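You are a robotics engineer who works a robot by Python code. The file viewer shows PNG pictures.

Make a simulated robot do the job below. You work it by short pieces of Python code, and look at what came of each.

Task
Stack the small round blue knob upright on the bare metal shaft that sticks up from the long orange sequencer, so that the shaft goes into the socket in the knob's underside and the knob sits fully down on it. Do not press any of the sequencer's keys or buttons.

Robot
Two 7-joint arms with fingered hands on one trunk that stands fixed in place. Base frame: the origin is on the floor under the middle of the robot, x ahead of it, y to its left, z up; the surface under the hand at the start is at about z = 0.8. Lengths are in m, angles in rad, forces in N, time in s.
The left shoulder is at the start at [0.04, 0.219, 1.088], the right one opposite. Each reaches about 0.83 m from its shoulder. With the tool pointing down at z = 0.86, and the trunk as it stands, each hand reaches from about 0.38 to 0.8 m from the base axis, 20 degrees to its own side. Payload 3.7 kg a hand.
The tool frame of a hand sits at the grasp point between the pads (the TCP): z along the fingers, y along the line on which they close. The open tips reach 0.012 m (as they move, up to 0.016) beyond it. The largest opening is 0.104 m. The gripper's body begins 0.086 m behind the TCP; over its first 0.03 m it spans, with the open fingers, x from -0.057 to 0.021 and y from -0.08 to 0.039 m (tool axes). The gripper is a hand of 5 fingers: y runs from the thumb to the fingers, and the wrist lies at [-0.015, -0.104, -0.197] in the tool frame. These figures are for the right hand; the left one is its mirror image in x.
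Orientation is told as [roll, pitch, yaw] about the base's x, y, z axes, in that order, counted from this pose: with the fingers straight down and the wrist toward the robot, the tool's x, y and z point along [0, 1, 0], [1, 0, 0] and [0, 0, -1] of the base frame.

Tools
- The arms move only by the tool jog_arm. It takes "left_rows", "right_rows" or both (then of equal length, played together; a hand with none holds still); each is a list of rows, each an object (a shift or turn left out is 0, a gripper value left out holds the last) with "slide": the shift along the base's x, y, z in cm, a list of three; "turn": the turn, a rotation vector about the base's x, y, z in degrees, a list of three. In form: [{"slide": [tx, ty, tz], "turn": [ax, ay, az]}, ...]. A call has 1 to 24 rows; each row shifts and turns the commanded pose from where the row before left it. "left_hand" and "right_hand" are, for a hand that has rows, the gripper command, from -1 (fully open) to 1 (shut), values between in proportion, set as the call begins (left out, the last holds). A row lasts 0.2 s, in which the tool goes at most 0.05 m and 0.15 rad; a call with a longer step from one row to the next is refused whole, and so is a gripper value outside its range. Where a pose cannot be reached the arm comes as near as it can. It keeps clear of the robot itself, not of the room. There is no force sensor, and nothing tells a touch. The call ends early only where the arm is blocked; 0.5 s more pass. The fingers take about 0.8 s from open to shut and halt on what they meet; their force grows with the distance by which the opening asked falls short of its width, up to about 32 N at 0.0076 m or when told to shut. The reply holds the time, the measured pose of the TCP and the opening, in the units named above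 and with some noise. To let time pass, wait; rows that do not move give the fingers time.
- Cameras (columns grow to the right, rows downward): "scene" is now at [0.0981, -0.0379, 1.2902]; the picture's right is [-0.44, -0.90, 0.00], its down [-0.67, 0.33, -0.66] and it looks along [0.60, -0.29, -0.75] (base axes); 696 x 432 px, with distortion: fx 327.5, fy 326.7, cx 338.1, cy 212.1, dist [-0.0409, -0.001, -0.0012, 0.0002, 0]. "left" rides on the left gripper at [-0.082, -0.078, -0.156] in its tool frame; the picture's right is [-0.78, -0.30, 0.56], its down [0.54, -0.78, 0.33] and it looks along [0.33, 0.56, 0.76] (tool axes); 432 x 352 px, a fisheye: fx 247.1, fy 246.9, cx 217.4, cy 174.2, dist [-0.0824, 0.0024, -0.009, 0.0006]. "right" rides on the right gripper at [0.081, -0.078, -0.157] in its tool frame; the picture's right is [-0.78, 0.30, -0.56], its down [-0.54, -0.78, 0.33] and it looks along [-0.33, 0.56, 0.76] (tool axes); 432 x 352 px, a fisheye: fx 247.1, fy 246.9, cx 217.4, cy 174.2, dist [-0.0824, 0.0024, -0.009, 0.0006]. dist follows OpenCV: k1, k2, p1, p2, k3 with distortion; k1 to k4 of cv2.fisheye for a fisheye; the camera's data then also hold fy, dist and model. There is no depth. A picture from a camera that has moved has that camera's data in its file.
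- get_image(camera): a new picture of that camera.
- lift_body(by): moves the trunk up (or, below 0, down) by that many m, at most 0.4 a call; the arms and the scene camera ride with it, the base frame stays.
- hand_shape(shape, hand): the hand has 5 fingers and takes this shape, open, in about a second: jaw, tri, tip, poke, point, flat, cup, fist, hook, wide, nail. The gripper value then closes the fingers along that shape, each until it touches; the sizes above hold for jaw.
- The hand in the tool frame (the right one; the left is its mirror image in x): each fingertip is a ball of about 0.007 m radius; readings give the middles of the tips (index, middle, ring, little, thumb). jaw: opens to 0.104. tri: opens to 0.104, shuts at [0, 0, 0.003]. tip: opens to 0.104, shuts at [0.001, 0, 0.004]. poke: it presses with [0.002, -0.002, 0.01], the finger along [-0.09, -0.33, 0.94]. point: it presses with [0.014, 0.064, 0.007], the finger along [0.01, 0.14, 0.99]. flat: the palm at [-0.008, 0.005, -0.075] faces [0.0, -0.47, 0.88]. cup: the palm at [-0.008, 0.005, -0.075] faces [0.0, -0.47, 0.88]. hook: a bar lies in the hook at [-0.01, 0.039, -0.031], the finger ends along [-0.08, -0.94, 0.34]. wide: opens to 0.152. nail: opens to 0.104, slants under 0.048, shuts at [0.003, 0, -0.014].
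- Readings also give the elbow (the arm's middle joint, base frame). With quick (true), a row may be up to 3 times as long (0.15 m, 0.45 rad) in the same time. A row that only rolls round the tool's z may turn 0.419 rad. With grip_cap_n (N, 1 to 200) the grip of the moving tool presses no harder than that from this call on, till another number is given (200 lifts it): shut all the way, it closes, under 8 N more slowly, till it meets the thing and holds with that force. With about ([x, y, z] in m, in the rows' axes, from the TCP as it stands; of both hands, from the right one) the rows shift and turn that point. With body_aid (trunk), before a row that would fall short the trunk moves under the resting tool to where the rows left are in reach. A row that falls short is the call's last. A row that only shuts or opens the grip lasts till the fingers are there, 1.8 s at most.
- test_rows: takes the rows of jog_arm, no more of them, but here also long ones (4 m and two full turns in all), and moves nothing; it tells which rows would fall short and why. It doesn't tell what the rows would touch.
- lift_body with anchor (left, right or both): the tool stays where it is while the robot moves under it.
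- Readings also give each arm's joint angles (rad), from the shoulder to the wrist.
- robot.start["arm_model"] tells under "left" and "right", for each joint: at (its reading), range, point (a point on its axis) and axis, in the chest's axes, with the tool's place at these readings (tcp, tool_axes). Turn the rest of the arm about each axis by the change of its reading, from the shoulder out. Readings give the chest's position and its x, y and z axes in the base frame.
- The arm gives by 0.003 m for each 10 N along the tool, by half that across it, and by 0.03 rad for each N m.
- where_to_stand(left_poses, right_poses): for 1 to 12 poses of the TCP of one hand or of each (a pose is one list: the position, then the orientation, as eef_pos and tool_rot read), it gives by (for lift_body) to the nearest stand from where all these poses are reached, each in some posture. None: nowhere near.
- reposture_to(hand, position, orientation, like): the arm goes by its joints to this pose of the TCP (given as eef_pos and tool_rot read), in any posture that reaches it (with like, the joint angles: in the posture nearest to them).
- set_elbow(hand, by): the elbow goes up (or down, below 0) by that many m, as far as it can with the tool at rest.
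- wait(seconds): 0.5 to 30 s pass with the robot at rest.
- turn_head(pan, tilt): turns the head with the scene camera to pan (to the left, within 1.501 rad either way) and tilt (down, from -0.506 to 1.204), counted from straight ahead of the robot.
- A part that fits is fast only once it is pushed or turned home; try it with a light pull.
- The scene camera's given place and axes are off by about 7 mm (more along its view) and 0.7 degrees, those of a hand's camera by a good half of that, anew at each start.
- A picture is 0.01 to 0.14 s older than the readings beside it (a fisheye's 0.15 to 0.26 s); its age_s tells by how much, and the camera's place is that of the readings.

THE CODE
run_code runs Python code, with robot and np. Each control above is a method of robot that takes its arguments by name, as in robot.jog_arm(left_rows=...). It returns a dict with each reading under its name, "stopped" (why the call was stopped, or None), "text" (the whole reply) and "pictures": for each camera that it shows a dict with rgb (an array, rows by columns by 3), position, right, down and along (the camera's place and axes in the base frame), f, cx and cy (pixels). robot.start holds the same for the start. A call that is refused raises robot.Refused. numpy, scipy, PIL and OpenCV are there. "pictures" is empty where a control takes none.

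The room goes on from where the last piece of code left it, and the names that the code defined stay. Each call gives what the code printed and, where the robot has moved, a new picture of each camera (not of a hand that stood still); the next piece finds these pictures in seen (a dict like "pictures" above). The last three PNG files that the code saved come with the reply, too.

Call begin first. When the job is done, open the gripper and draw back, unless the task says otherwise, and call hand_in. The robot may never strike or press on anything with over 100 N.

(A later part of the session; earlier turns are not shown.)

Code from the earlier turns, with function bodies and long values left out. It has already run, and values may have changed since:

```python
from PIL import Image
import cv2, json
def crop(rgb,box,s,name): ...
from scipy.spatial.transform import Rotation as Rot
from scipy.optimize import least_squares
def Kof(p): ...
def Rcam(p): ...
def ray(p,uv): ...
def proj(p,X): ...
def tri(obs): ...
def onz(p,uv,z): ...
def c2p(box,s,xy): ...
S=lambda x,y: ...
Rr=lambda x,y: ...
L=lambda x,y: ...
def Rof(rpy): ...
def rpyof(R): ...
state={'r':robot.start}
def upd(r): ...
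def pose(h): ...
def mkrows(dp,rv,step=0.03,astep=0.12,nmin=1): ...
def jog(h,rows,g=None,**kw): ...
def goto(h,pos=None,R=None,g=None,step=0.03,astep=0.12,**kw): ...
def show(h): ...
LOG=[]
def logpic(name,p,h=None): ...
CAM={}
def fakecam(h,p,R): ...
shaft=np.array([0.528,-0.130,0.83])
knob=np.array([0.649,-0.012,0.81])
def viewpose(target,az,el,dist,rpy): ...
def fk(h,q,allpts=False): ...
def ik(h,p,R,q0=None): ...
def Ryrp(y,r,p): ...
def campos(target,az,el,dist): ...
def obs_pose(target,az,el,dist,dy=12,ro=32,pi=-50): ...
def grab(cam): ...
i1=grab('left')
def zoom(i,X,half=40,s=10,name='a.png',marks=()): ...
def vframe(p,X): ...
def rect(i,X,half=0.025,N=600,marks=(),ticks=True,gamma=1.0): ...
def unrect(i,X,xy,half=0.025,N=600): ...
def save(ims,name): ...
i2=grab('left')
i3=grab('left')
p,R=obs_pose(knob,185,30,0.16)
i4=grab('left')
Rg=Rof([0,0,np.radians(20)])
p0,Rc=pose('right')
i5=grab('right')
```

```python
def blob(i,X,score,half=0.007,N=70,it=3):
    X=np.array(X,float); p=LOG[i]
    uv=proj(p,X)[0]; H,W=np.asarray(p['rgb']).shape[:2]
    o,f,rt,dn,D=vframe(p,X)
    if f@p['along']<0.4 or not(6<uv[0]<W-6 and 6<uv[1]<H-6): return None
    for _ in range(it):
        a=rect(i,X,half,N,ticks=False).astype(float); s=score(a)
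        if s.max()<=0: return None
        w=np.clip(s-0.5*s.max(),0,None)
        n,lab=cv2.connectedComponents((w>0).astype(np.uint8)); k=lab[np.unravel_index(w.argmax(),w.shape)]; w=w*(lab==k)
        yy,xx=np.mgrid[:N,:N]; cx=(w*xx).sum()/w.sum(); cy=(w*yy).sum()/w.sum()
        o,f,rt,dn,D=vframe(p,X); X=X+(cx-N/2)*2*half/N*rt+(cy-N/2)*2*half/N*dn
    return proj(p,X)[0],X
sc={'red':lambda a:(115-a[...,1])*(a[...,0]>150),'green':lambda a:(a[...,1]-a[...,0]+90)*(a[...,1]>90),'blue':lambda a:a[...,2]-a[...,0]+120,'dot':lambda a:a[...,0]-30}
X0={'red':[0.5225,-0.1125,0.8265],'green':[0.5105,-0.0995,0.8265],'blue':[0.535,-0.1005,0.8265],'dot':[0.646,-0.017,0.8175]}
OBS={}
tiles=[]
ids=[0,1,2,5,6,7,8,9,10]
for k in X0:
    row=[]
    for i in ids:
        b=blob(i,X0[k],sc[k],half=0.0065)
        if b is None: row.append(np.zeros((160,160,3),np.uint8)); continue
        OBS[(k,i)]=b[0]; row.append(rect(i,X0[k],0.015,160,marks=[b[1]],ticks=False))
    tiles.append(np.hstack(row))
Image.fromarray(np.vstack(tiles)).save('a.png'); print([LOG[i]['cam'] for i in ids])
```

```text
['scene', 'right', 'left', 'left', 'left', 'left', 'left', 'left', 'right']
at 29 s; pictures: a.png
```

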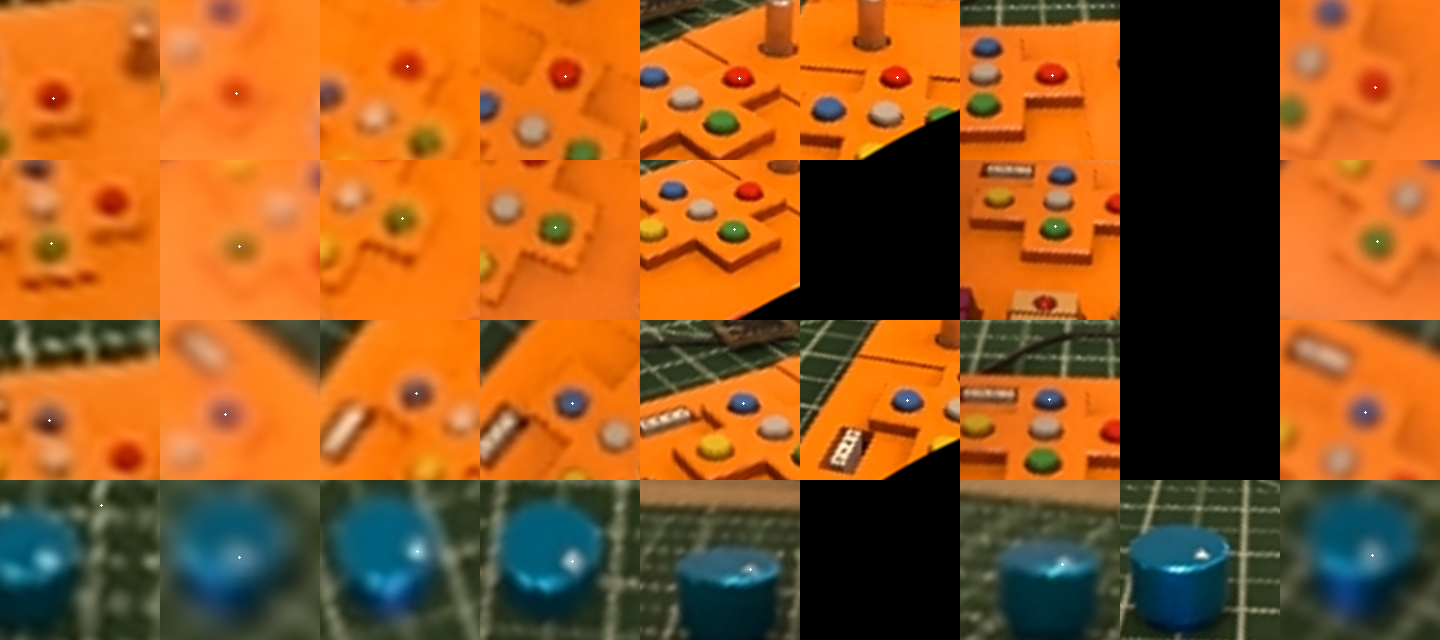

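```python
OBS[('dot',0)]=blob(0,np.array(X0['dot'])+[0,0.006,0],sc['dot'],half=0.004)[0]
goto('left',pose('left')[0]+[-0.03,0.02,0.005]); 
goto('right',[0.56,-0.10,0.90]); robot.wait(seconds=0.5); i6=grab('right'); show('right')
goto('right',[0.649,-0.012,0.87]); robot.wait(seconds=0.5); i7=grab('right'); i8=grab('left'); show('right'); show('left')
print(i6,i7,i8)
tiles=[]
for k in X0:
    row=[]
    for i in (i6,i7,i8):
        b=blob(i,X0[k],sc[k],half=0.005)
        if b is None: row.append(np.zeros((160,160,3),np.uint8)); continue
        OBS[(k,i)]=b[0]; row.append(rect(i,X0[k],0.015,160,marks=[b[1]],ticks=False))
    tiles.append(np.hstack(row))
Image.fromarray(np.vstack(tiles)).save('a.png')
```

```text
right [0.5616, -0.1004, 0.904] [0.0, 0.005, 0.347] 0.0401 elbow [0.3031, -0.3569, 0.9727] q [1.122, 0.499, -0.885, 1.705, 0.836, -1.506, 0.552] t 30.8
right [0.6494, -0.0117, 0.8689] [0.0, -0.001, 0.349] 0.0401 elbow [0.3409, -0.2512, 0.9871] q [1.22, 0.148, -0.965, 1.133, 0.728, -1.285, 0.433] t 33.4
left [0.6193, 0.1362, 0.9031] [0.761, -0.712, -0.259] 0.0 elbow [0.2949, 0.3254, 0.926] q [0.979, 0.403, -1.262, 1.726, -0.482, -1.536, 0.895] t 33.4
11 12 13
at 34 s; pictures: scene, right, left, a.png
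```

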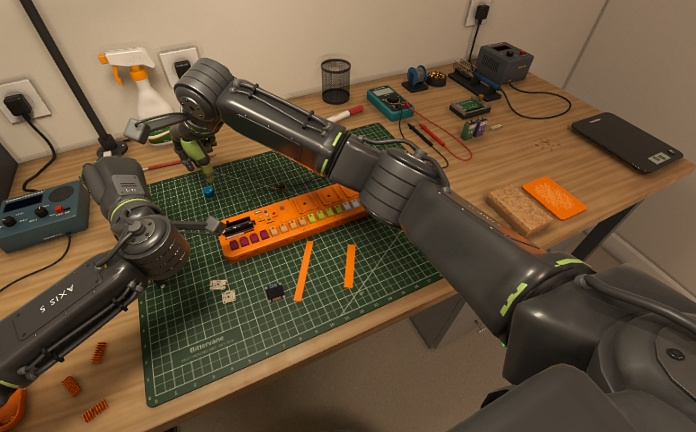

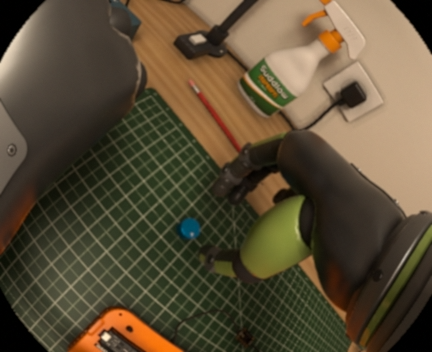

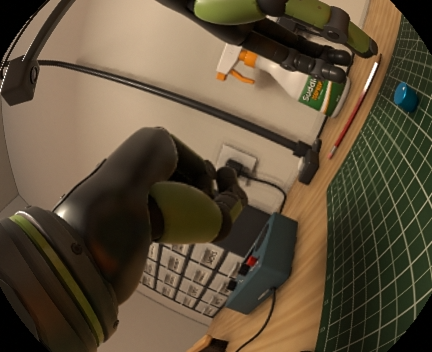

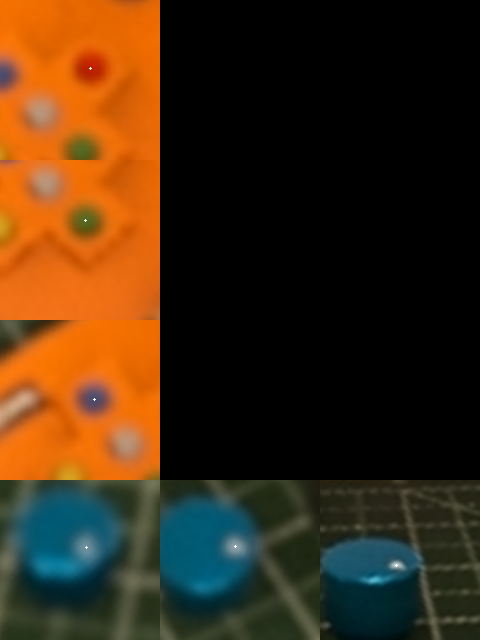

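```python
MOUNT={c:np.zeros(6) for c in ('scene','left','right')}
def corr(p,m,e=np.zeros(6)):
    q=dict(p); R=Rcam(p); q['position']=np.array(p['position'])+R@m[:3]+e[:3]
    R=Rot.from_rotvec(e[3:]).as_matrix()@R@Rot.from_rotvec(m[3:]).as_matrix(); q['right'],q['down'],q['along']=R.T; return q
def BA():
    names=sorted({k for k,i in OBS}); ids=sorted({i for k,i in OBS}); cams=['scene','left','right']
    x0=np.r_[np.zeros(18),np.zeros(6*len(ids)),np.concatenate([X0[n] for n in names])]
    def unpack(x): return {c:x[6*j:6*j+6] for j,c in enumerate(cams)},{i:x[18+6*j:24+6*j] for j,i in enumerate(ids)},{n:x[18+6*len(ids)+3*j:][:3] for j,n in enumerate(names)}
    def f(x):
        M,E,X=unpack(x); res=[]
        C={i:corr(RAW[i],M[RAW[i]['cam']],E[i]) for i in ids}
        for (k,i),uv in OBS.items(): res+=list((proj(C[i],X[k])[0]-uv)/0.25)
        for c in cams:
            s=1 if c=='scene' else 0.55
            res+=list(M[c][:3]/(0.004*s))+list(M[c][3:]/(0.007*s))
        for i in ids: res+=list(E[i][:3]/0.0004)+list(E[i][3:]/0.0015)
        return np.array(res)
    s=least_squares(f,x0,x_scale=0.001); M,E,X=unpack(s.x)
    cov=np.linalg.inv(s.jac.T@s.jac); _,_,SX=unpack(np.sqrt(np.diag(cov)))
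    print('cost',2*s.cost,len(OBS)*2)
    for c in cams: print(c,M[c][:3]*1000,np.degrees(M[c][3:]))
    for n in names: print(n,X[n],SX[n]*1000)
    return M,E,X
RAW=[dict(p) for p in LOG]
MOUNT,E,XX=BA()
for i in range(len(LOG)): LOG[i]=corr(RAW[i],MOUNT[RAW[i]['cam']],E.get(i,np.zeros(6)))
def logpic(name,p,h=None):
    d=dict(p); d['cam']=name
    if name!='scene': d['tcp'],d['Rt']=pose(name)
    RAW.append(d); LOG.append(corr(d,MOUNT[name])); return len(LOG)-1
save([rect(i,knob) for i in (9,12,5)],'a.png')
save([rect(i,shaft) for i in (7,6,8)],'b.png')
```

```text
cost 44.766309145761824 74
scene [ 2.8653 -1.8375 -0.1179] [ 0.1497  0.1597 -0.3422]
left [-3.9814  2.578  -4.1573] [-0.1747 -0.205  -0.0469]
right [-3.5031 -0.8354  0.2835] [-0.0829  0.1298  0.2148]
blue [ 0.5315 -0.0994  0.8272] [0.4378 0.5332 0.7619]
dot [ 0.6474 -0.0156  0.8166] [0.5968 0.5395 0.7686]
green [ 0.5104 -0.0993  0.8277] [0.4468 0.5338 0.7717]
red [ 0.5206 -0.1122  0.8269] [0.4371 0.5332 0.7652]
at 34 s; pictures: a.png, b.png
```

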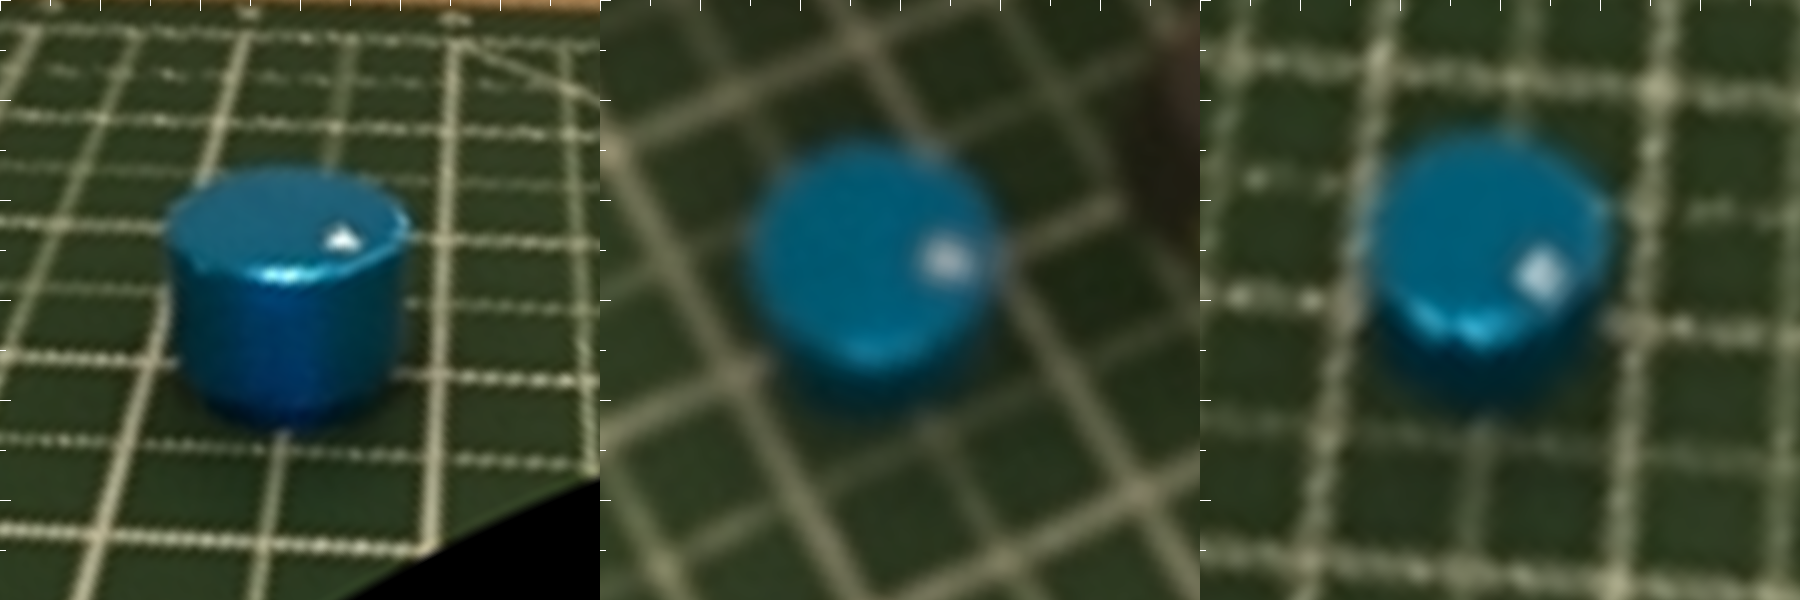

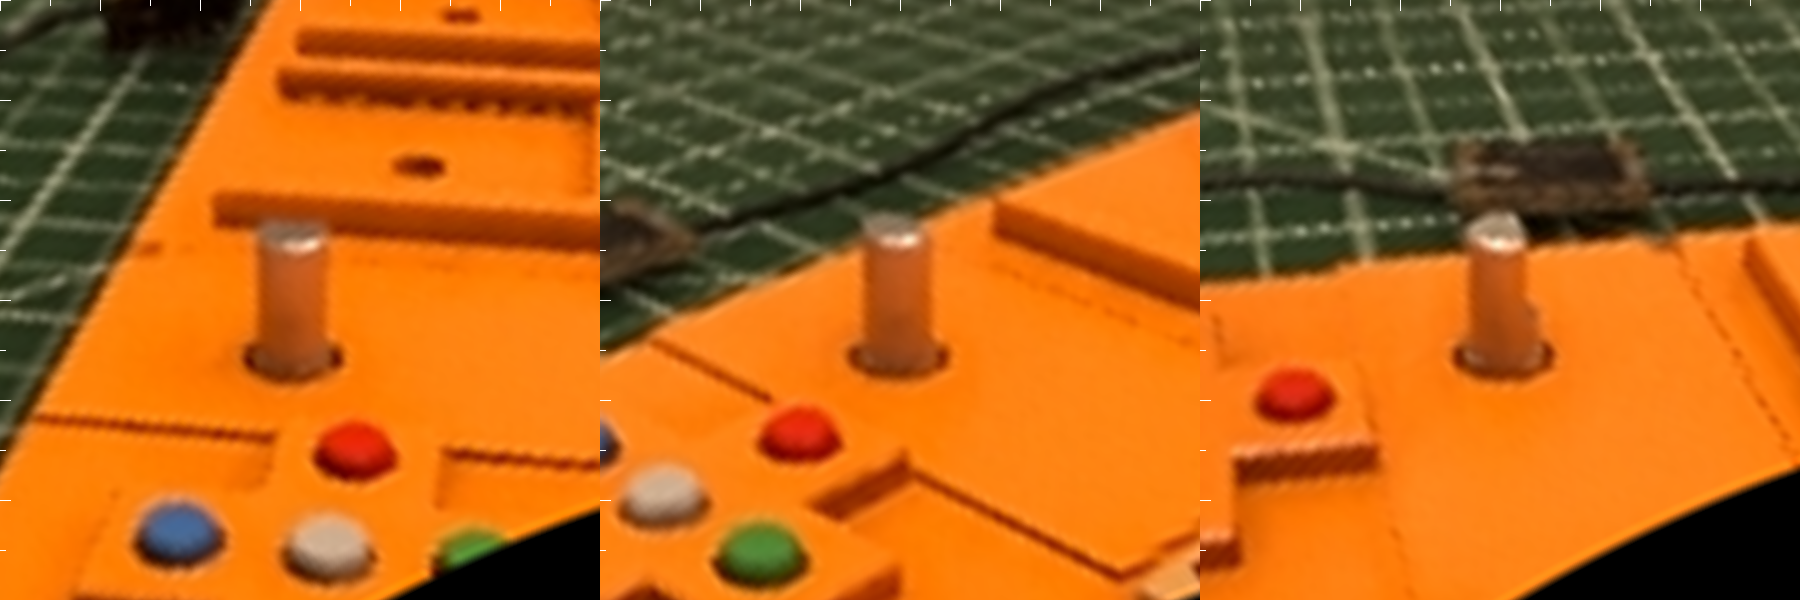

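```python
kt,res=tri([unrect(9,knob,(288,222)),unrect(12,knob,(274,254)),unrect(5,knob,(287,236))]); print('knob top',kt,res)
sb,res=tri([unrect(7,shaft,(293,357)),unrect(6,shaft,(298,357)),unrect(8,shaft,(303,355))]); print('shaft base',sb,res)
st,res=tri([unrect(7,shaft,(292,236)),unrect(6,shaft,(296,231)),unrect(8,shaft,(302,231))]); print('shaft top',st,res)
def circ(c,r,n=24): return [np.array(c)+r*np.array([np.cos(a),np.sin(a),0]) for a in np.linspace(0,2*np.pi,n,endpoint=False)]
mk=circ(kt,0.0097)+circ(kt-[0,0,0.012],0.0097)+circ(kt-[0,0,0.016],0.008)
save([rect(i,knob,marks=mk,gamma=0.6) for i in (9,6,13)],'a.png')
ms=circ(sb,0.004)+circ([sb[0],sb[1],st[2]],0.003)
save([rect(i,shaft,0.012,marks=ms) for i in (7,6,8)],'b.png')
```

```text
knob top [ 0.6509 -0.0107  0.8162] [array([-0. ,  0.2]), array([0.2, 0. ]), array([0. , 0.1])]
shaft base [ 0.5287 -0.1304  0.8243] [array([ 0., -0.]), array([0., 0.]), array([-0., -0.])]
shaft top [ 0.5288 -0.1303  0.8359] [array([-0.2, -0.1]), array([0. , 0.1]), array([0.1, 0.2])]
at 34 s; pictures: a.png, b.png
```

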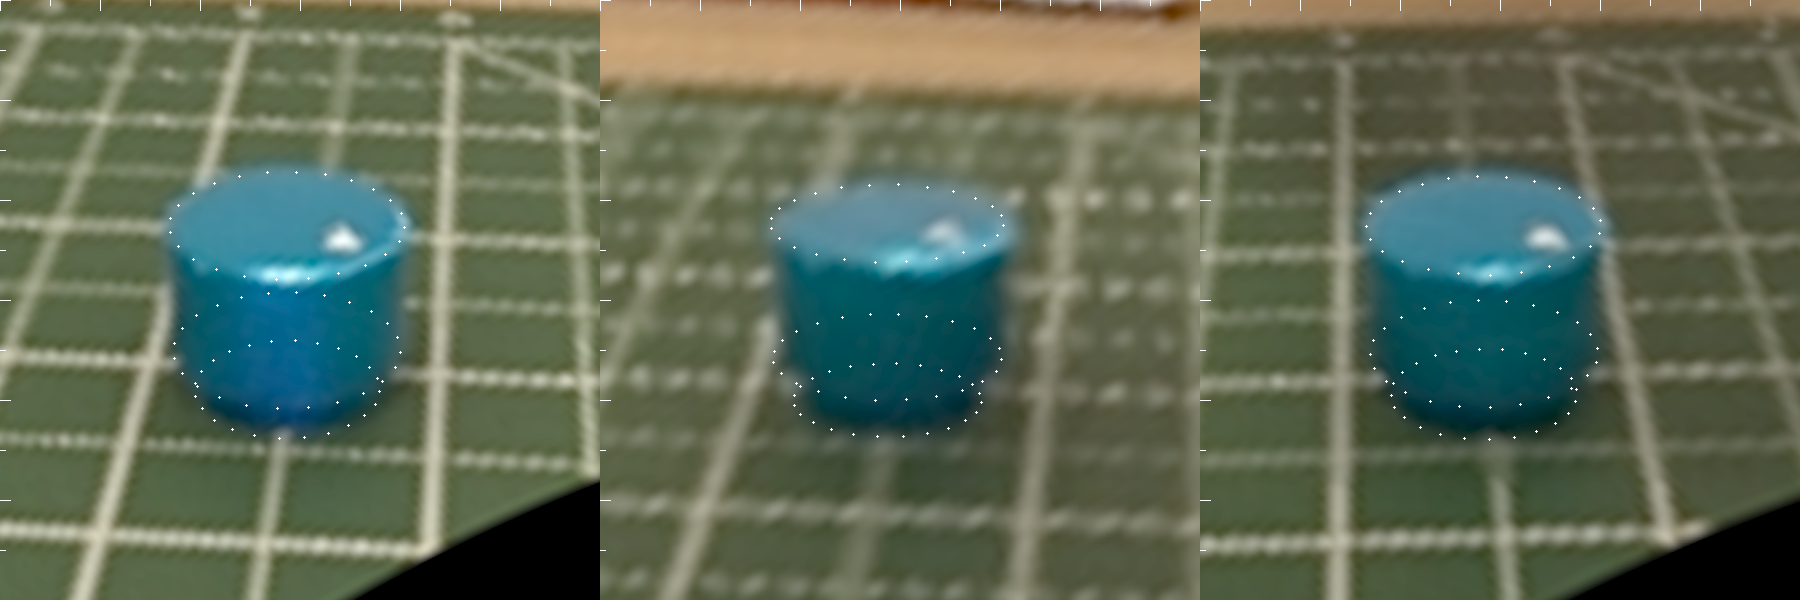

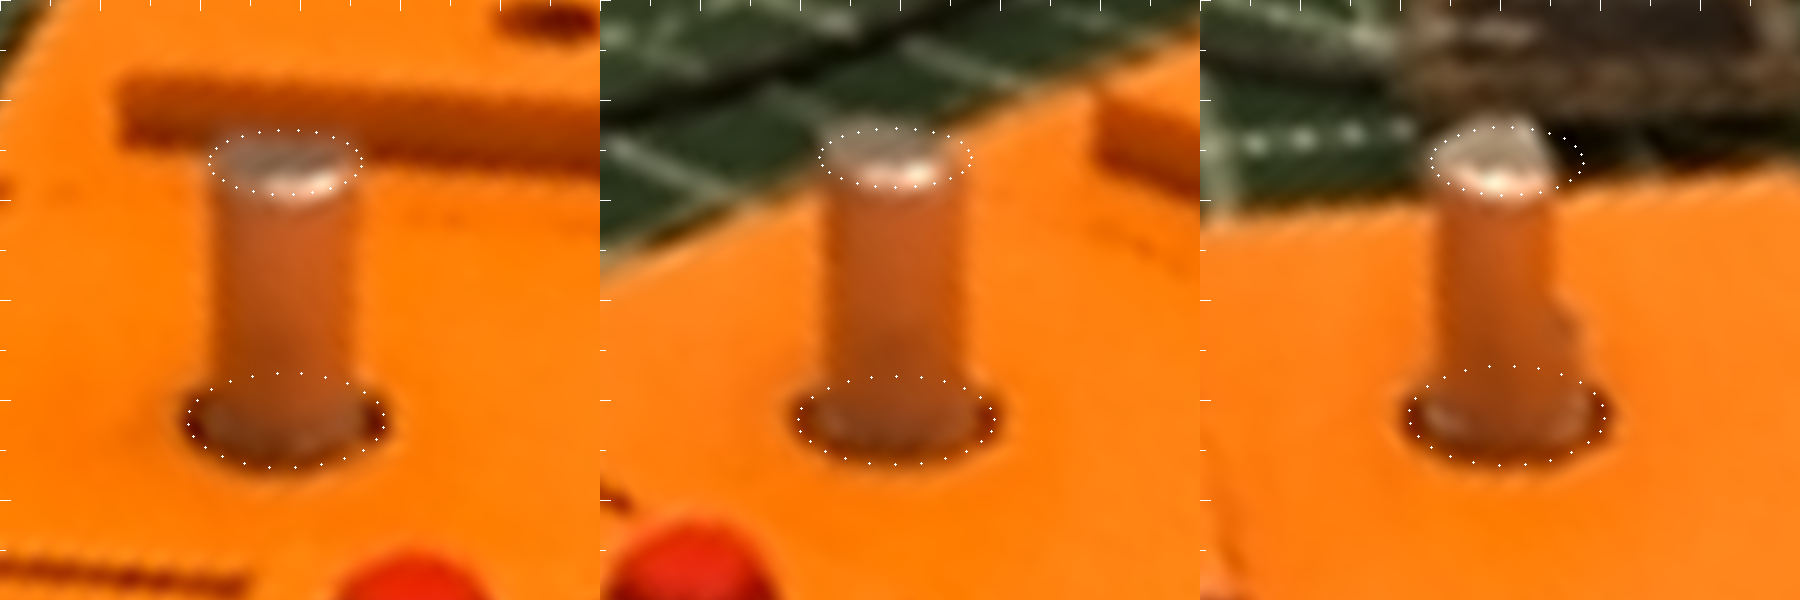

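```python
def tips(h='right'):
    p,R=pose(h); return p+np.array(state['r'][h+'_fingertips'])@R.T
Rg=Rof([0,0,0.0])
goto('right',[0.650,-0.0107,0.84],Rg,step=0.015); show('right')
goto('right',[0.650,-0.0107,0.8150],Rg,step=0.006); robot.wait(seconds=0.5)
ia=grab('right'); ib=grab('left'); show('right'); T=tips(); print(T)
save([rect(i,kt,0.04,800,marks=T[[0,1,4]],gamma=0.6) for i in (ia,ib)],'a.png')
```

```text
right [0.6493, -0.0106, 0.8383] [0.002, -0.005, -0.002] 0.0401 elbow [0.3353, -0.2289, 0.9745] q [1.175, 0.082, -1.009, 1.119, 0.485, -1.375, 0.829] t 35.1
right [0.6495, -0.0099, 0.8153] [-0.004, 0.008, -0.002] 0.0401 elbow [0.3353, -0.2216, 0.9651] q [1.148, 0.07, -1.018, 1.075, 0.473, -1.335, 0.824] t 36.1
[[ 0.6768 -0.0013  0.8114]
 [ 0.6775 -0.0181  0.8114]
 [ 0.6429 -0.0351  0.8712]
 [ 0.6415 -0.046   0.877 ]
 [ 0.6204 -0.0098  0.813 ]]
at 37 s; pictures: scene, right, a.png
```

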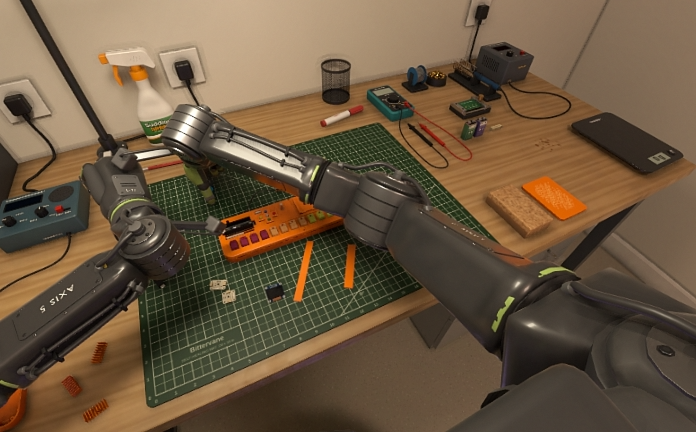

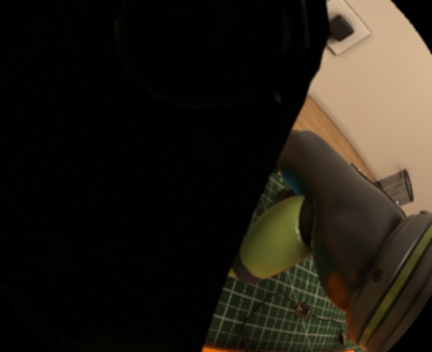

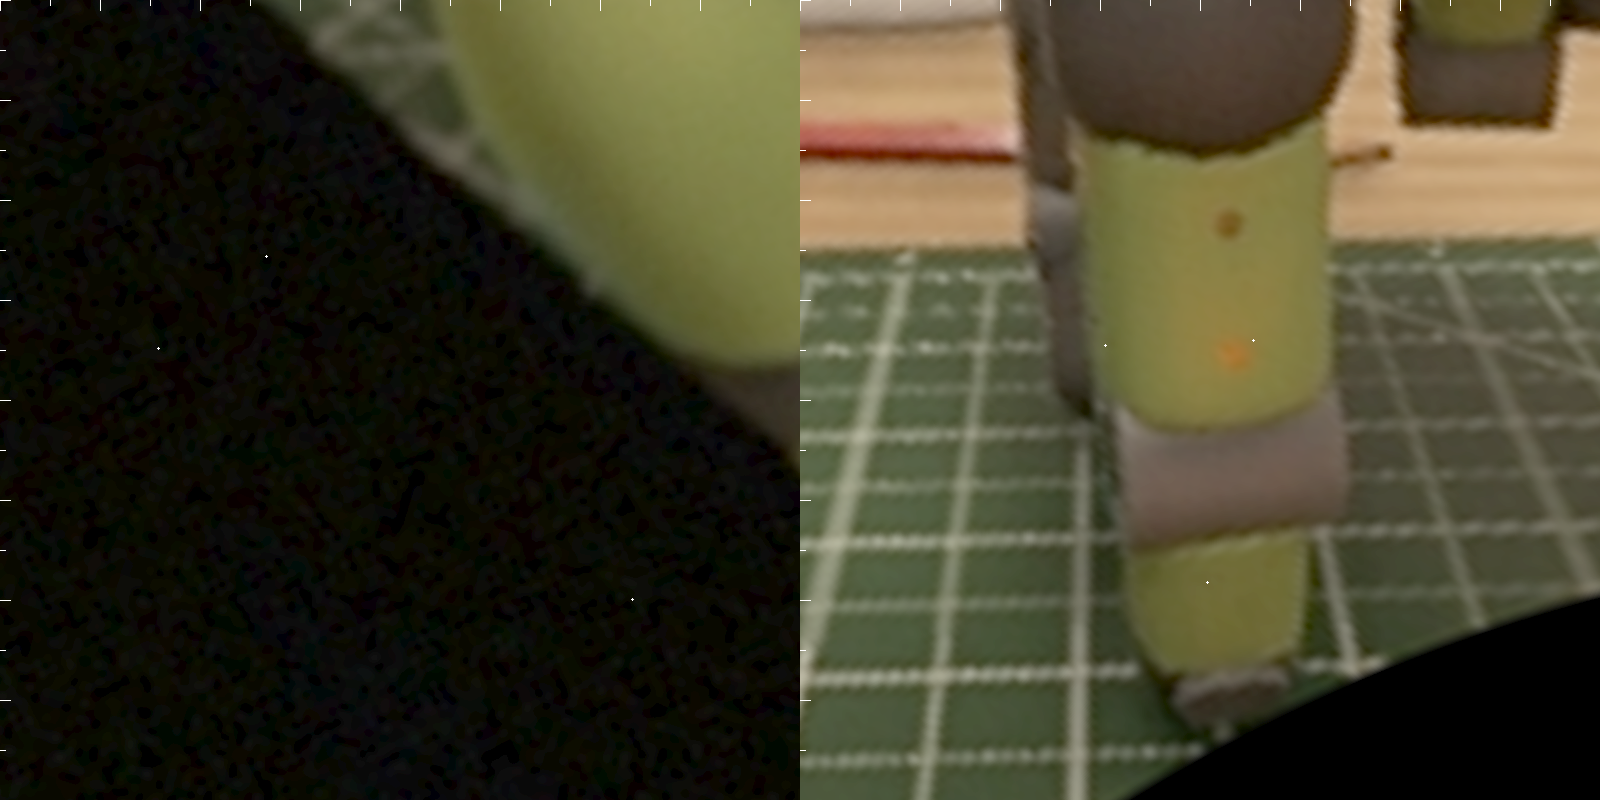

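```python
show('left')
pl,Rl=pose('left'); c=LOG[ia]['position']; print('right cam in left tool frame',Rl.T@(c-pl))
r=jog('left',mkrows([0,0.05,-0.005],[0,0,0],0.012)); show('left'); show('right')
robot.wait(seconds=0.5)
ia=grab('right'); ib=grab('left'); T=tips(); print(T)
save([rect(i,kt,0.04,800,marks=T[[0,1,4]],gamma=0.6) for i in (ia,ib)],'a.png')
```

```text
left [0.6194, 0.1363, 0.9031] [0.761, -0.712, -0.259] 0.0 elbow [0.2949, 0.3254, 0.926] q [0.979, 0.401, -1.262, 1.726, -0.482, -1.536, 0.895] t 36.1
right cam in left tool frame [-0.0024  0.0214 -0.1   ]
left [0.6216, 0.1827, 0.8987] [0.761, -0.712, -0.258] 0.0 elbow [0.2728, 0.3682, 0.9339] q [0.963, 0.541, -1.248, 1.791, -0.454, -1.471, 0.927] t 38.7
right [0.6493, -0.0094, 0.8156] [-0.004, 0.008, -0.002] 0.0401 elbow [0.3353, -0.2216, 0.9651] q [1.148, 0.068, -1.018, 1.077, 0.473, -1.337, 0.824] t 38.7
[[ 0.6766 -0.0008  0.8117]
 [ 0.6773 -0.0176  0.8117]
 [ 0.6427 -0.0346  0.8715]
 [ 0.6413 -0.0455  0.8773]
 [ 0.6202 -0.0093  0.8133]]
at 39 s; pictures: scene, left, a.png
```

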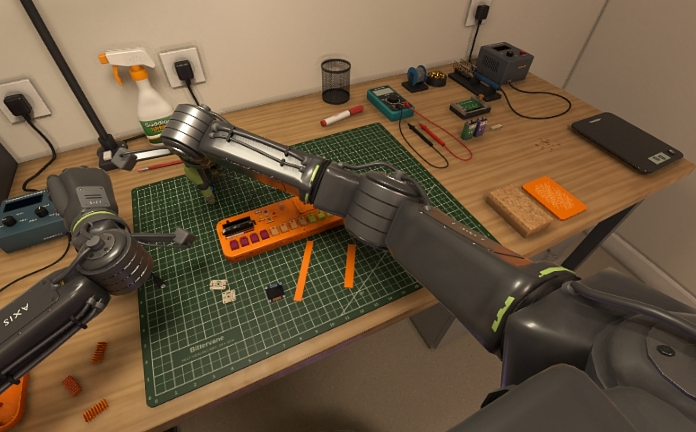

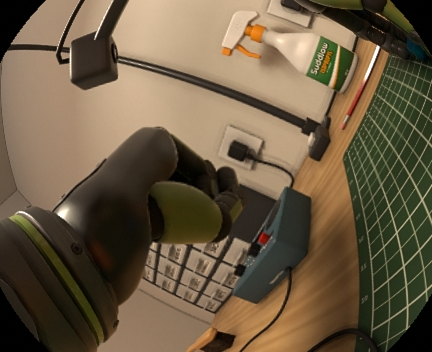

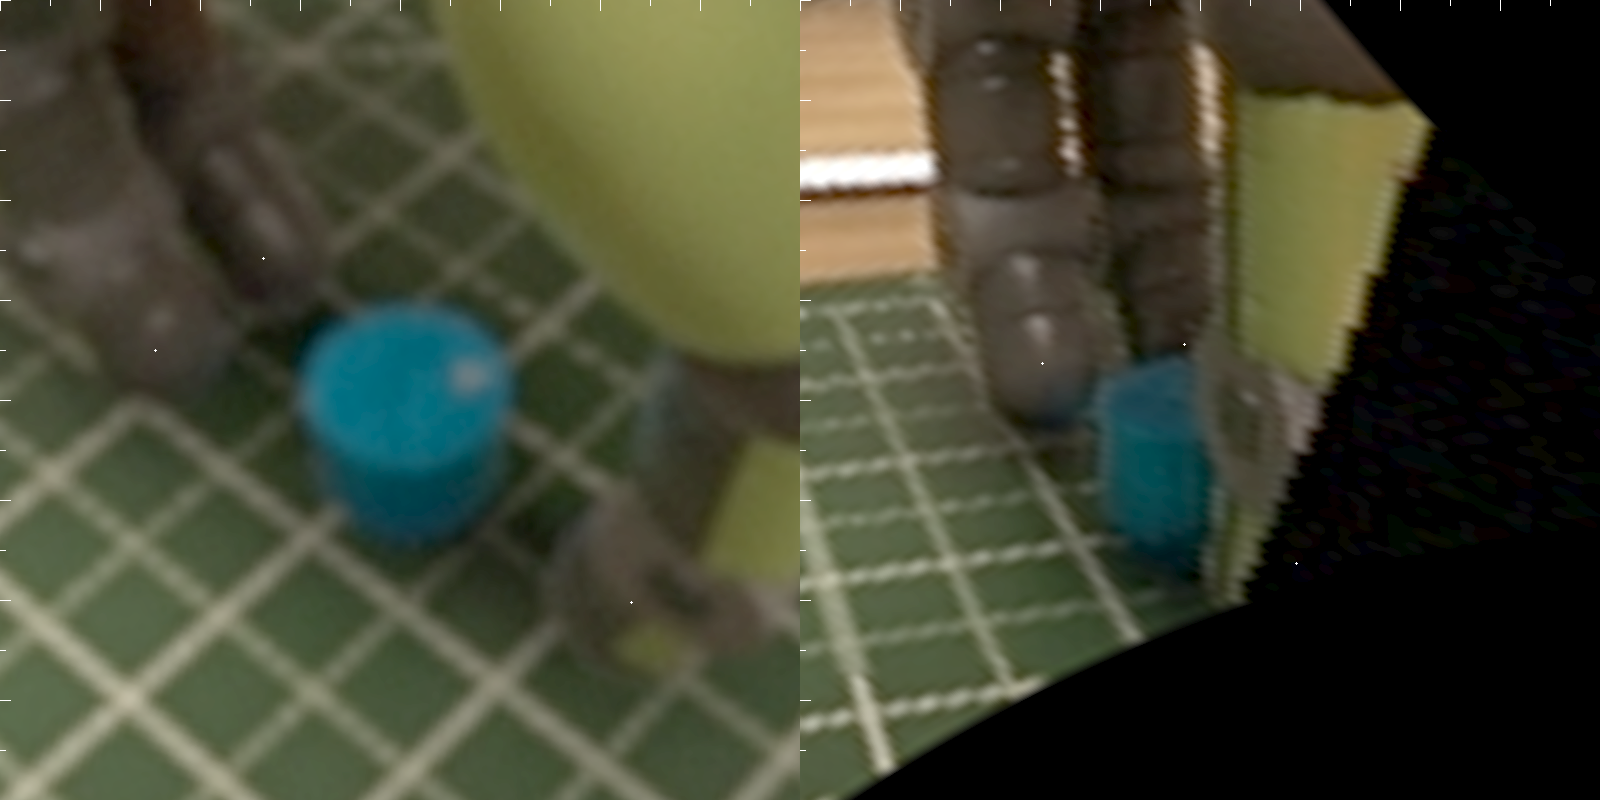

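```python
jog('right',[{'slide':[0.1,-0.1,-0.05]},{}]); show('right')
r=jog('right',[{}],g=1,grip_cap_n=5); show('right'); print(r['right_fingertips'])
robot.wait(seconds=1.0)
ia=grab('right'); show('right'); T=tips(); print(T)
r=jog('right',[{}]*3,g=1,grip_cap_n=12); show('right'); print(r['right_fingertips'])
robot.wait(seconds=0.5)
ib=grab('right'); T2=tips()
save([rect(ia,kt,0.03,800,marks=list(T[[0,1,4]])+circ(kt,0.0097),gamma=0.6),rect(ib,kt,0.03,800,marks=list(T2[[0,1,4]])+circ(kt,0.0097),gamma=0.6)],'a.png')
```

```text
right [0.6489, -0.012, 0.8159] [-0.003, 0.005, -0.003] 0.0401 elbow [0.3352, -0.2244, 0.966] q [1.148, 0.072, -1.016, 1.072, 0.473, -1.332, 0.82] t 39.7
right [0.649, -0.0119, 0.8159] [-0.003, 0.005, -0.003] 0.015 elbow [0.3352, -0.2244, 0.966] q [1.148, 0.07, -1.016, 1.072, 0.473, -1.332, 0.82] t 40.8
[[0.0093, 0.0135, 0.0035], [-0.0072, 0.0137, 0.0038], [-0.0254, -0.007, -0.0557], [-0.0364, -0.0084, -0.0615], [-0.0007, -0.0169, 0.0025]]
right [0.649, -0.0119, 0.8159] [-0.003, 0.005, -0.003] 0.015 elbow [0.3352, -0.2244, 0.966] q [1.148, 0.07, -1.016, 1.072, 0.473, -1.332, 0.82] t 40.8
[[ 0.6625 -0.0027  0.8123]
 [ 0.6627 -0.0192  0.8121]
 [ 0.6422 -0.0371  0.8717]
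 [ 0.6408 -0.0481  0.8776]
 [ 0.6321 -0.0126  0.8135]]
right [0.6489, -0.0122, 0.8159] [-0.003, 0.005, -0.003] 0.012 elbow [0.3352, -0.2244, 0.966] q [1.148, 0.072, -1.016, 1.073, 0.473, -1.332, 0.822] t 42.8
[[0.0084, 0.0117, 0.0041], [-0.008, 0.0116, 0.004], [-0.0248, -0.0051, -0.0651], [-0.0366, -0.0068, -0.07], [0.0004, -0.0146, 0.0032]]
at 43 s; pictures: scene, right, a.png
```

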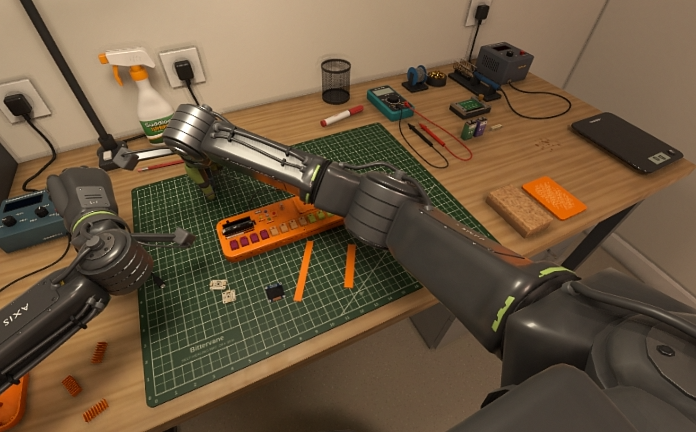

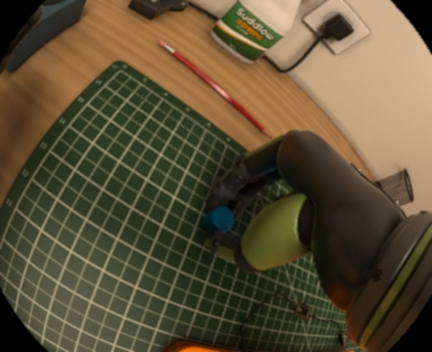

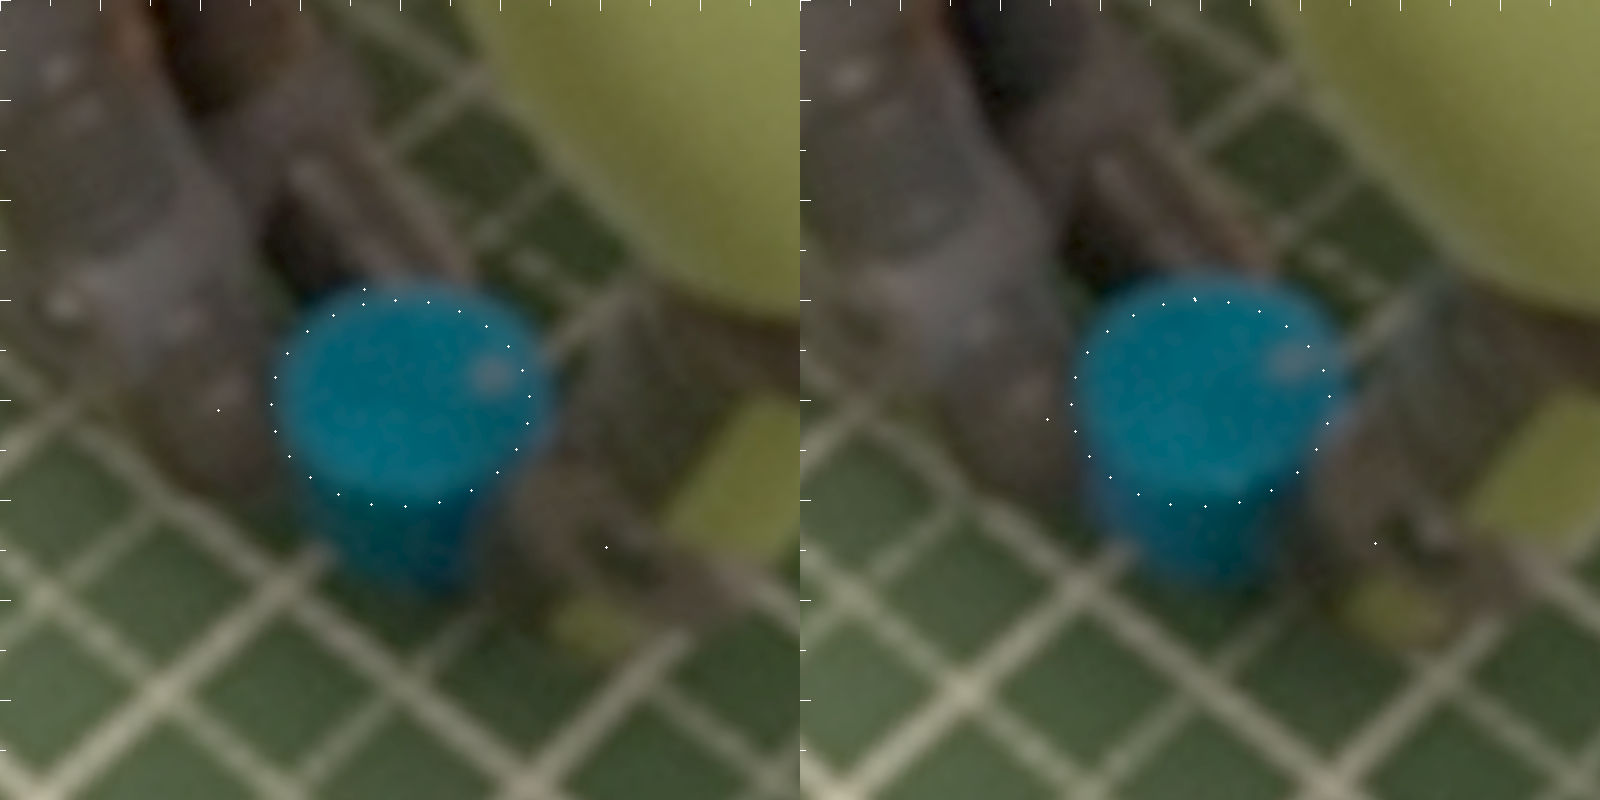

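```python
pick_p,pick_R=pose('right'); ipick=ib
jog('right',mkrows([0,0,0.04],[0,0,0],0.006)); show('right')
robot.wait(seconds=0.5); ia=grab('right')
def knob_nom():
    p,R=pose('right'); return p+R@pick_R.T@(kt+[0,-0.001,0]-pick_p)
goto('right',[0.62,-0.12,0.99],step=0.02); show('right')
robot.wait(seconds=0.5); ib=grab('right')
def handcrop(i,s=10,box=(190,190,250,250)): return np.array(Image.fromarray(np.asarray(LOG[i]['rgb'])).crop(box).resize((60*s,60*s),Image.BICUBIC))
save([handcrop(i) for i in (ipick,ia,ib)],'a.png')
```

```text
right [0.6514, -0.0109, 0.856] [-0.003, 0.005, -0.001] 0.0107 elbow [0.3392, -0.226, 0.9883] q [1.22, 0.073, -1.007, 1.093, 0.524, -1.4, 0.812] t 45.3
right [0.6189, -0.123, 0.9899] [-0.001, 0.005, -0.003] 0.011 elbow [0.3391, -0.315, 1.0326] q [1.356, 0.354, -0.85, 1.408, 0.731, -1.689, 0.698] t 47.9
at 48 s; pictures: scene, right, a.png
```

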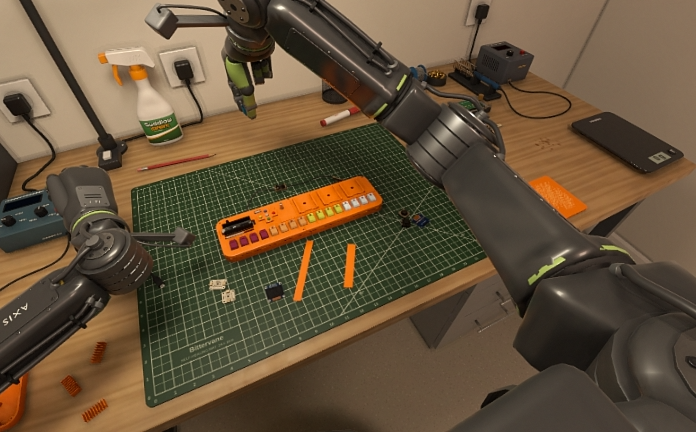

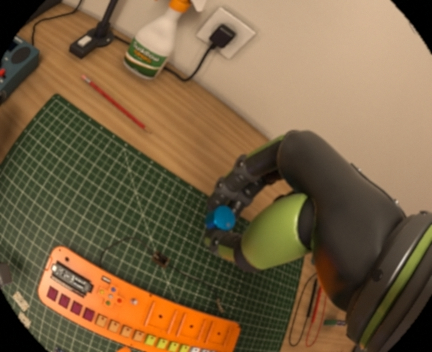

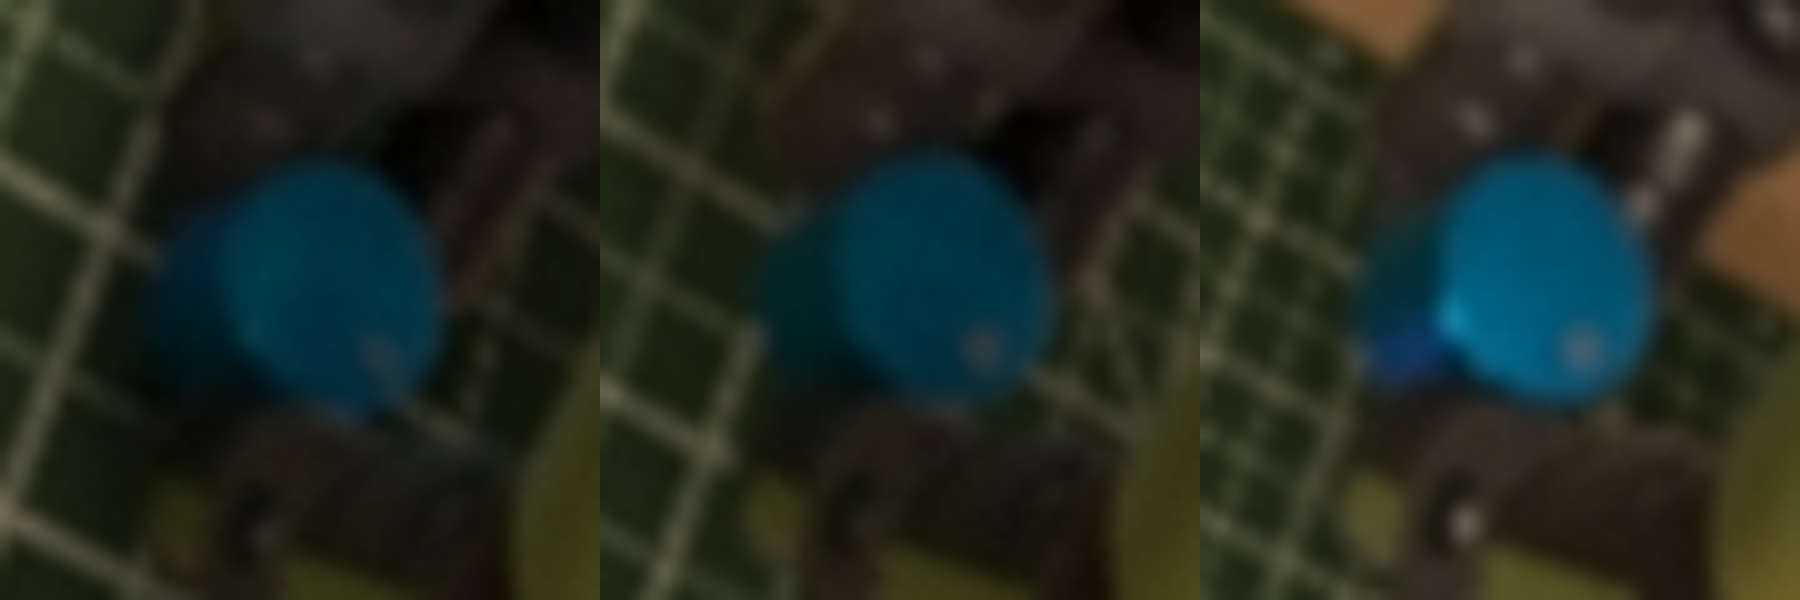

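```python
SPH=np.array([[0,0,-0.005,.025],[-0.015,0,-0.05,.045],[-0.017,-0.015,-0.10,.05],[-0.015,-0.06,-0.145,.042],[-0.015,-0.104,-0.197,.055],[0.081,-0.078,-0.157,.025],[0.04,-0.075,-0.16,.015]])
def spheres(h,p,R,elbow):
    S=SPH.copy()
    if h=='left': S[:,0]*=-1; S[0]=[0,0,-0.03,0.025]
    C=p+S[:,:3]@R.T; w=C[4]; F=np.array([w+(np.array(elbow)-w)*t for t in np.linspace(0.15,1,7)])
    return np.vstack([C,F]),np.r_[S[:,3],[0.055]*7]
def clear(pl,Rl,pr,Rr,el=None,er=None):
    A,ra=spheres('left',pl,Rl,state['r']['left_elbow'] if el is None else el); B,rb=spheres('right',pr,Rr,state['r']['right_elbow'] if er is None else er)
    D=np.linalg.norm(A[:,None]-B[None],axis=2)-ra[:,None]-rb[None]
    return D.min().round(3),(A[:,2]-ra).min().round(3)
def vis(uv): return (np.hypot(uv[0]-217,uv[1]-174)<205) and 22<uv[1]<330 and uv[0]<405 and (uv[0]>275 or uv[1]<100)
def search(target,az,el,dist,pr,Rr,zmin=0.85,n=4):
    out=[]; c=campos(np.array(target),az,el,dist)
    for dy in range(-20,71,10):
      for ro in range(-40,61,10):
        for pi in range(-110,-19,10):
            R=Ryrp(az-180+dy,ro,pi); p=c-R@CAM['left'][0]; cam=fakecam('left',p,R)
            if (target-c)@cam['along']<0.5*dist: continue
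            uv=proj(cam,target)[0]
            if not vis(uv): continue
            cl,z=clear(p,R,pr,Rr)
            if cl>0.015 and z>zmin: out.append((cl,z,dy,ro,pi,uv.round(),p,R))
    out.sort(key=lambda o:-min(o[0],0.04)+0.01*Rot.from_matrix(o[7]@pose('left')[1].T).magnitude())
    res=[]
    for o in out[:25]:
        q,e=ik('left',o[6],o[7])
        if e<0.02:
            print(az,el,dist,o[:6],o[6],q.round(1)); res.append(o)
            if len(res)>=n: break
    return res
K=knob_nom()-[0,0,0.016]; print(K)
pr,Rr_=pose('right')
c1=search(K,150,-45,0.11,pr,Rr_); c2=search(K,120,-45,0.11,pr,Rr_); c3=search(K,135,-55,0.11,pr,Rr_)
```

```text
[ 0.6209 -0.1225  0.9742]
150 -45 0.11 (np.float64(0.04), np.float64(0.857), 30, 20, -80, array([235.,  27.])) [ 0.7219 -0.0242  0.9705] [ 1.2  0.1 -1.5  1.1 -1.  -1.   1.7]
150 -45 0.11 (np.float64(0.039), np.float64(0.861), 60, 30, -100, array([261.,  26.])) [0.6668 0.0029 1.027 ] [ 1.2  0.1 -1.6  1.2 -1.1 -1.4  1.3]
150 -45 0.11 (np.float64(0.037), np.float64(0.856), 70, 30, -110, array([279.,  30.])) [ 0.642  -0.0005  1.0469] [ 1.2  0.1 -1.6  1.2 -1.2 -1.5  1.2]
150 -45 0.11 (np.float64(0.035), np.float64(0.864), 20, 20, -70, array([196.,  23.])) [ 0.7374 -0.0453  0.9424] [ 1.2  0.1 -1.4  1.  -1.  -0.8  1.7]
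120 -45 0.11 (np.float64(0.041), np.float64(0.861), 60, 30, -100, array([261.,  26.])) [ 0.7234 -0.0368  1.027 ] [ 1.3  0.1 -1.8  0.9 -1.3 -1.1  2.1]
120 -45 0.11 (np.float64(0.041), np.float64(0.857), 30, 20, -80, array([235.,  27.])) [ 0.7576 -0.0879  0.9705] [ 1.4 -0.1 -2.   0.5 -1.5 -0.8  3. ]
120 -45 0.11 (np.float64(0.037), np.float64(0.856), 70, 30, -110, array([279.,  30.])) [ 0.7002 -0.0273  1.0469] [ 1.3  0.1 -1.8  1.  -1.3 -1.2  1.9]
120 -45 0.11 (np.float64(0.03), np.float64(0.867), 40, 30, -90, array([238.,  49.])) [ 0.7405 -0.0794  1.0044] [ 1.4  0.  -2.   0.7 -1.4 -0.9  2.6]
135 -55 0.11 (np.float64(0.029), np.float64(0.855), 50, 30, -90, array([194.,  25.])) [ 0.7302 -0.0329  0.9921] [ 1.3  0.1 -1.6  1.  -1.1 -1.   1.8]
135 -55 0.11 (np.float64(0.024), np.float64(0.859), 30, 40, -60, array([84., 25.])) [ 0.7634 -0.0562  0.9277] [ 1.2  0.  -1.4  0.9 -0.7 -0.5  1.2]
135 -55 0.11 (np.float64(0.022), np.float64(0.859), 40, 40, -70, array([111.,  24.])) [ 0.7544 -0.0435  0.9511] [ 1.2  0.1 -1.5  1.  -0.9 -0.7  1.3]
135 -55 0.11 (np.float64(0.02), np.float64(0.859), 50, 40, -80, array([135.,  26.])) [ 0.7414 -0.0328  0.9741] [ 1.2  0.1 -1.5  1.  -0.9 -0.9  1.4]
at 48 s; pictures: none, as the robot has not moved
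```

```python
def pathclear(h,p1,R1):
    p0,Rc=pose(h); rv=Rot.from_matrix(R1@Rc.T).as_rotvec(); o='right' if h=='left' else 'left'; po,Ro=pose(o); out=[]
    for t in np.linspace(0,1,12):
        p=p0+(np.array(p1)-p0)*t; R=Rot.from_rotvec(rv*t).as_matrix()@Rc
        out.append(clear(p,R,po,Ro) if h=='left' else clear(po,Ro,p,R))
    return np.min(out,axis=0)
def sgoto(h,p,R=None,cmin=0.012,zmin=0.84,**kw):
    R=pose(h)[1] if R is None else R
    c=pathclear(h,p,R); print('path clearance',c)
    assert c[0]>=cmin and c[1]>=zmin,'not clear'
    return goto(h,p,R,**kw)
goto('right',pose('right')[0]+[-0.02,0,0.02],step=0.02)
K=knob_nom()-[0,0,0.016]
p,R=obs_pose(K,150,-45,0.11,40,30,-90)
sgoto('left',[0.64,0.10,0.98]); sgoto('left',p,R); show('left')
robot.wait(seconds=0.5); iu=grab('left'); print(iu)
save([rect(iu,K,0.025,700,gamma=1),rect(iu,K,0.025,700,gamma=0.45)],'a.png')
```

```text
path clearance [0.084 0.868]
path clearance [0.029 0.886]
left [0.6824, -0.0209, 1.0239] [1.574, -1.045, -1.396] 0.0 elbow [0.3297, 0.2634, 0.9678] q [1.164, 0.204, -1.44, 1.34, -1.07, -1.072, 1.354] t 53.9
22
at 54 s; pictures: scene, right, left, a.png
```

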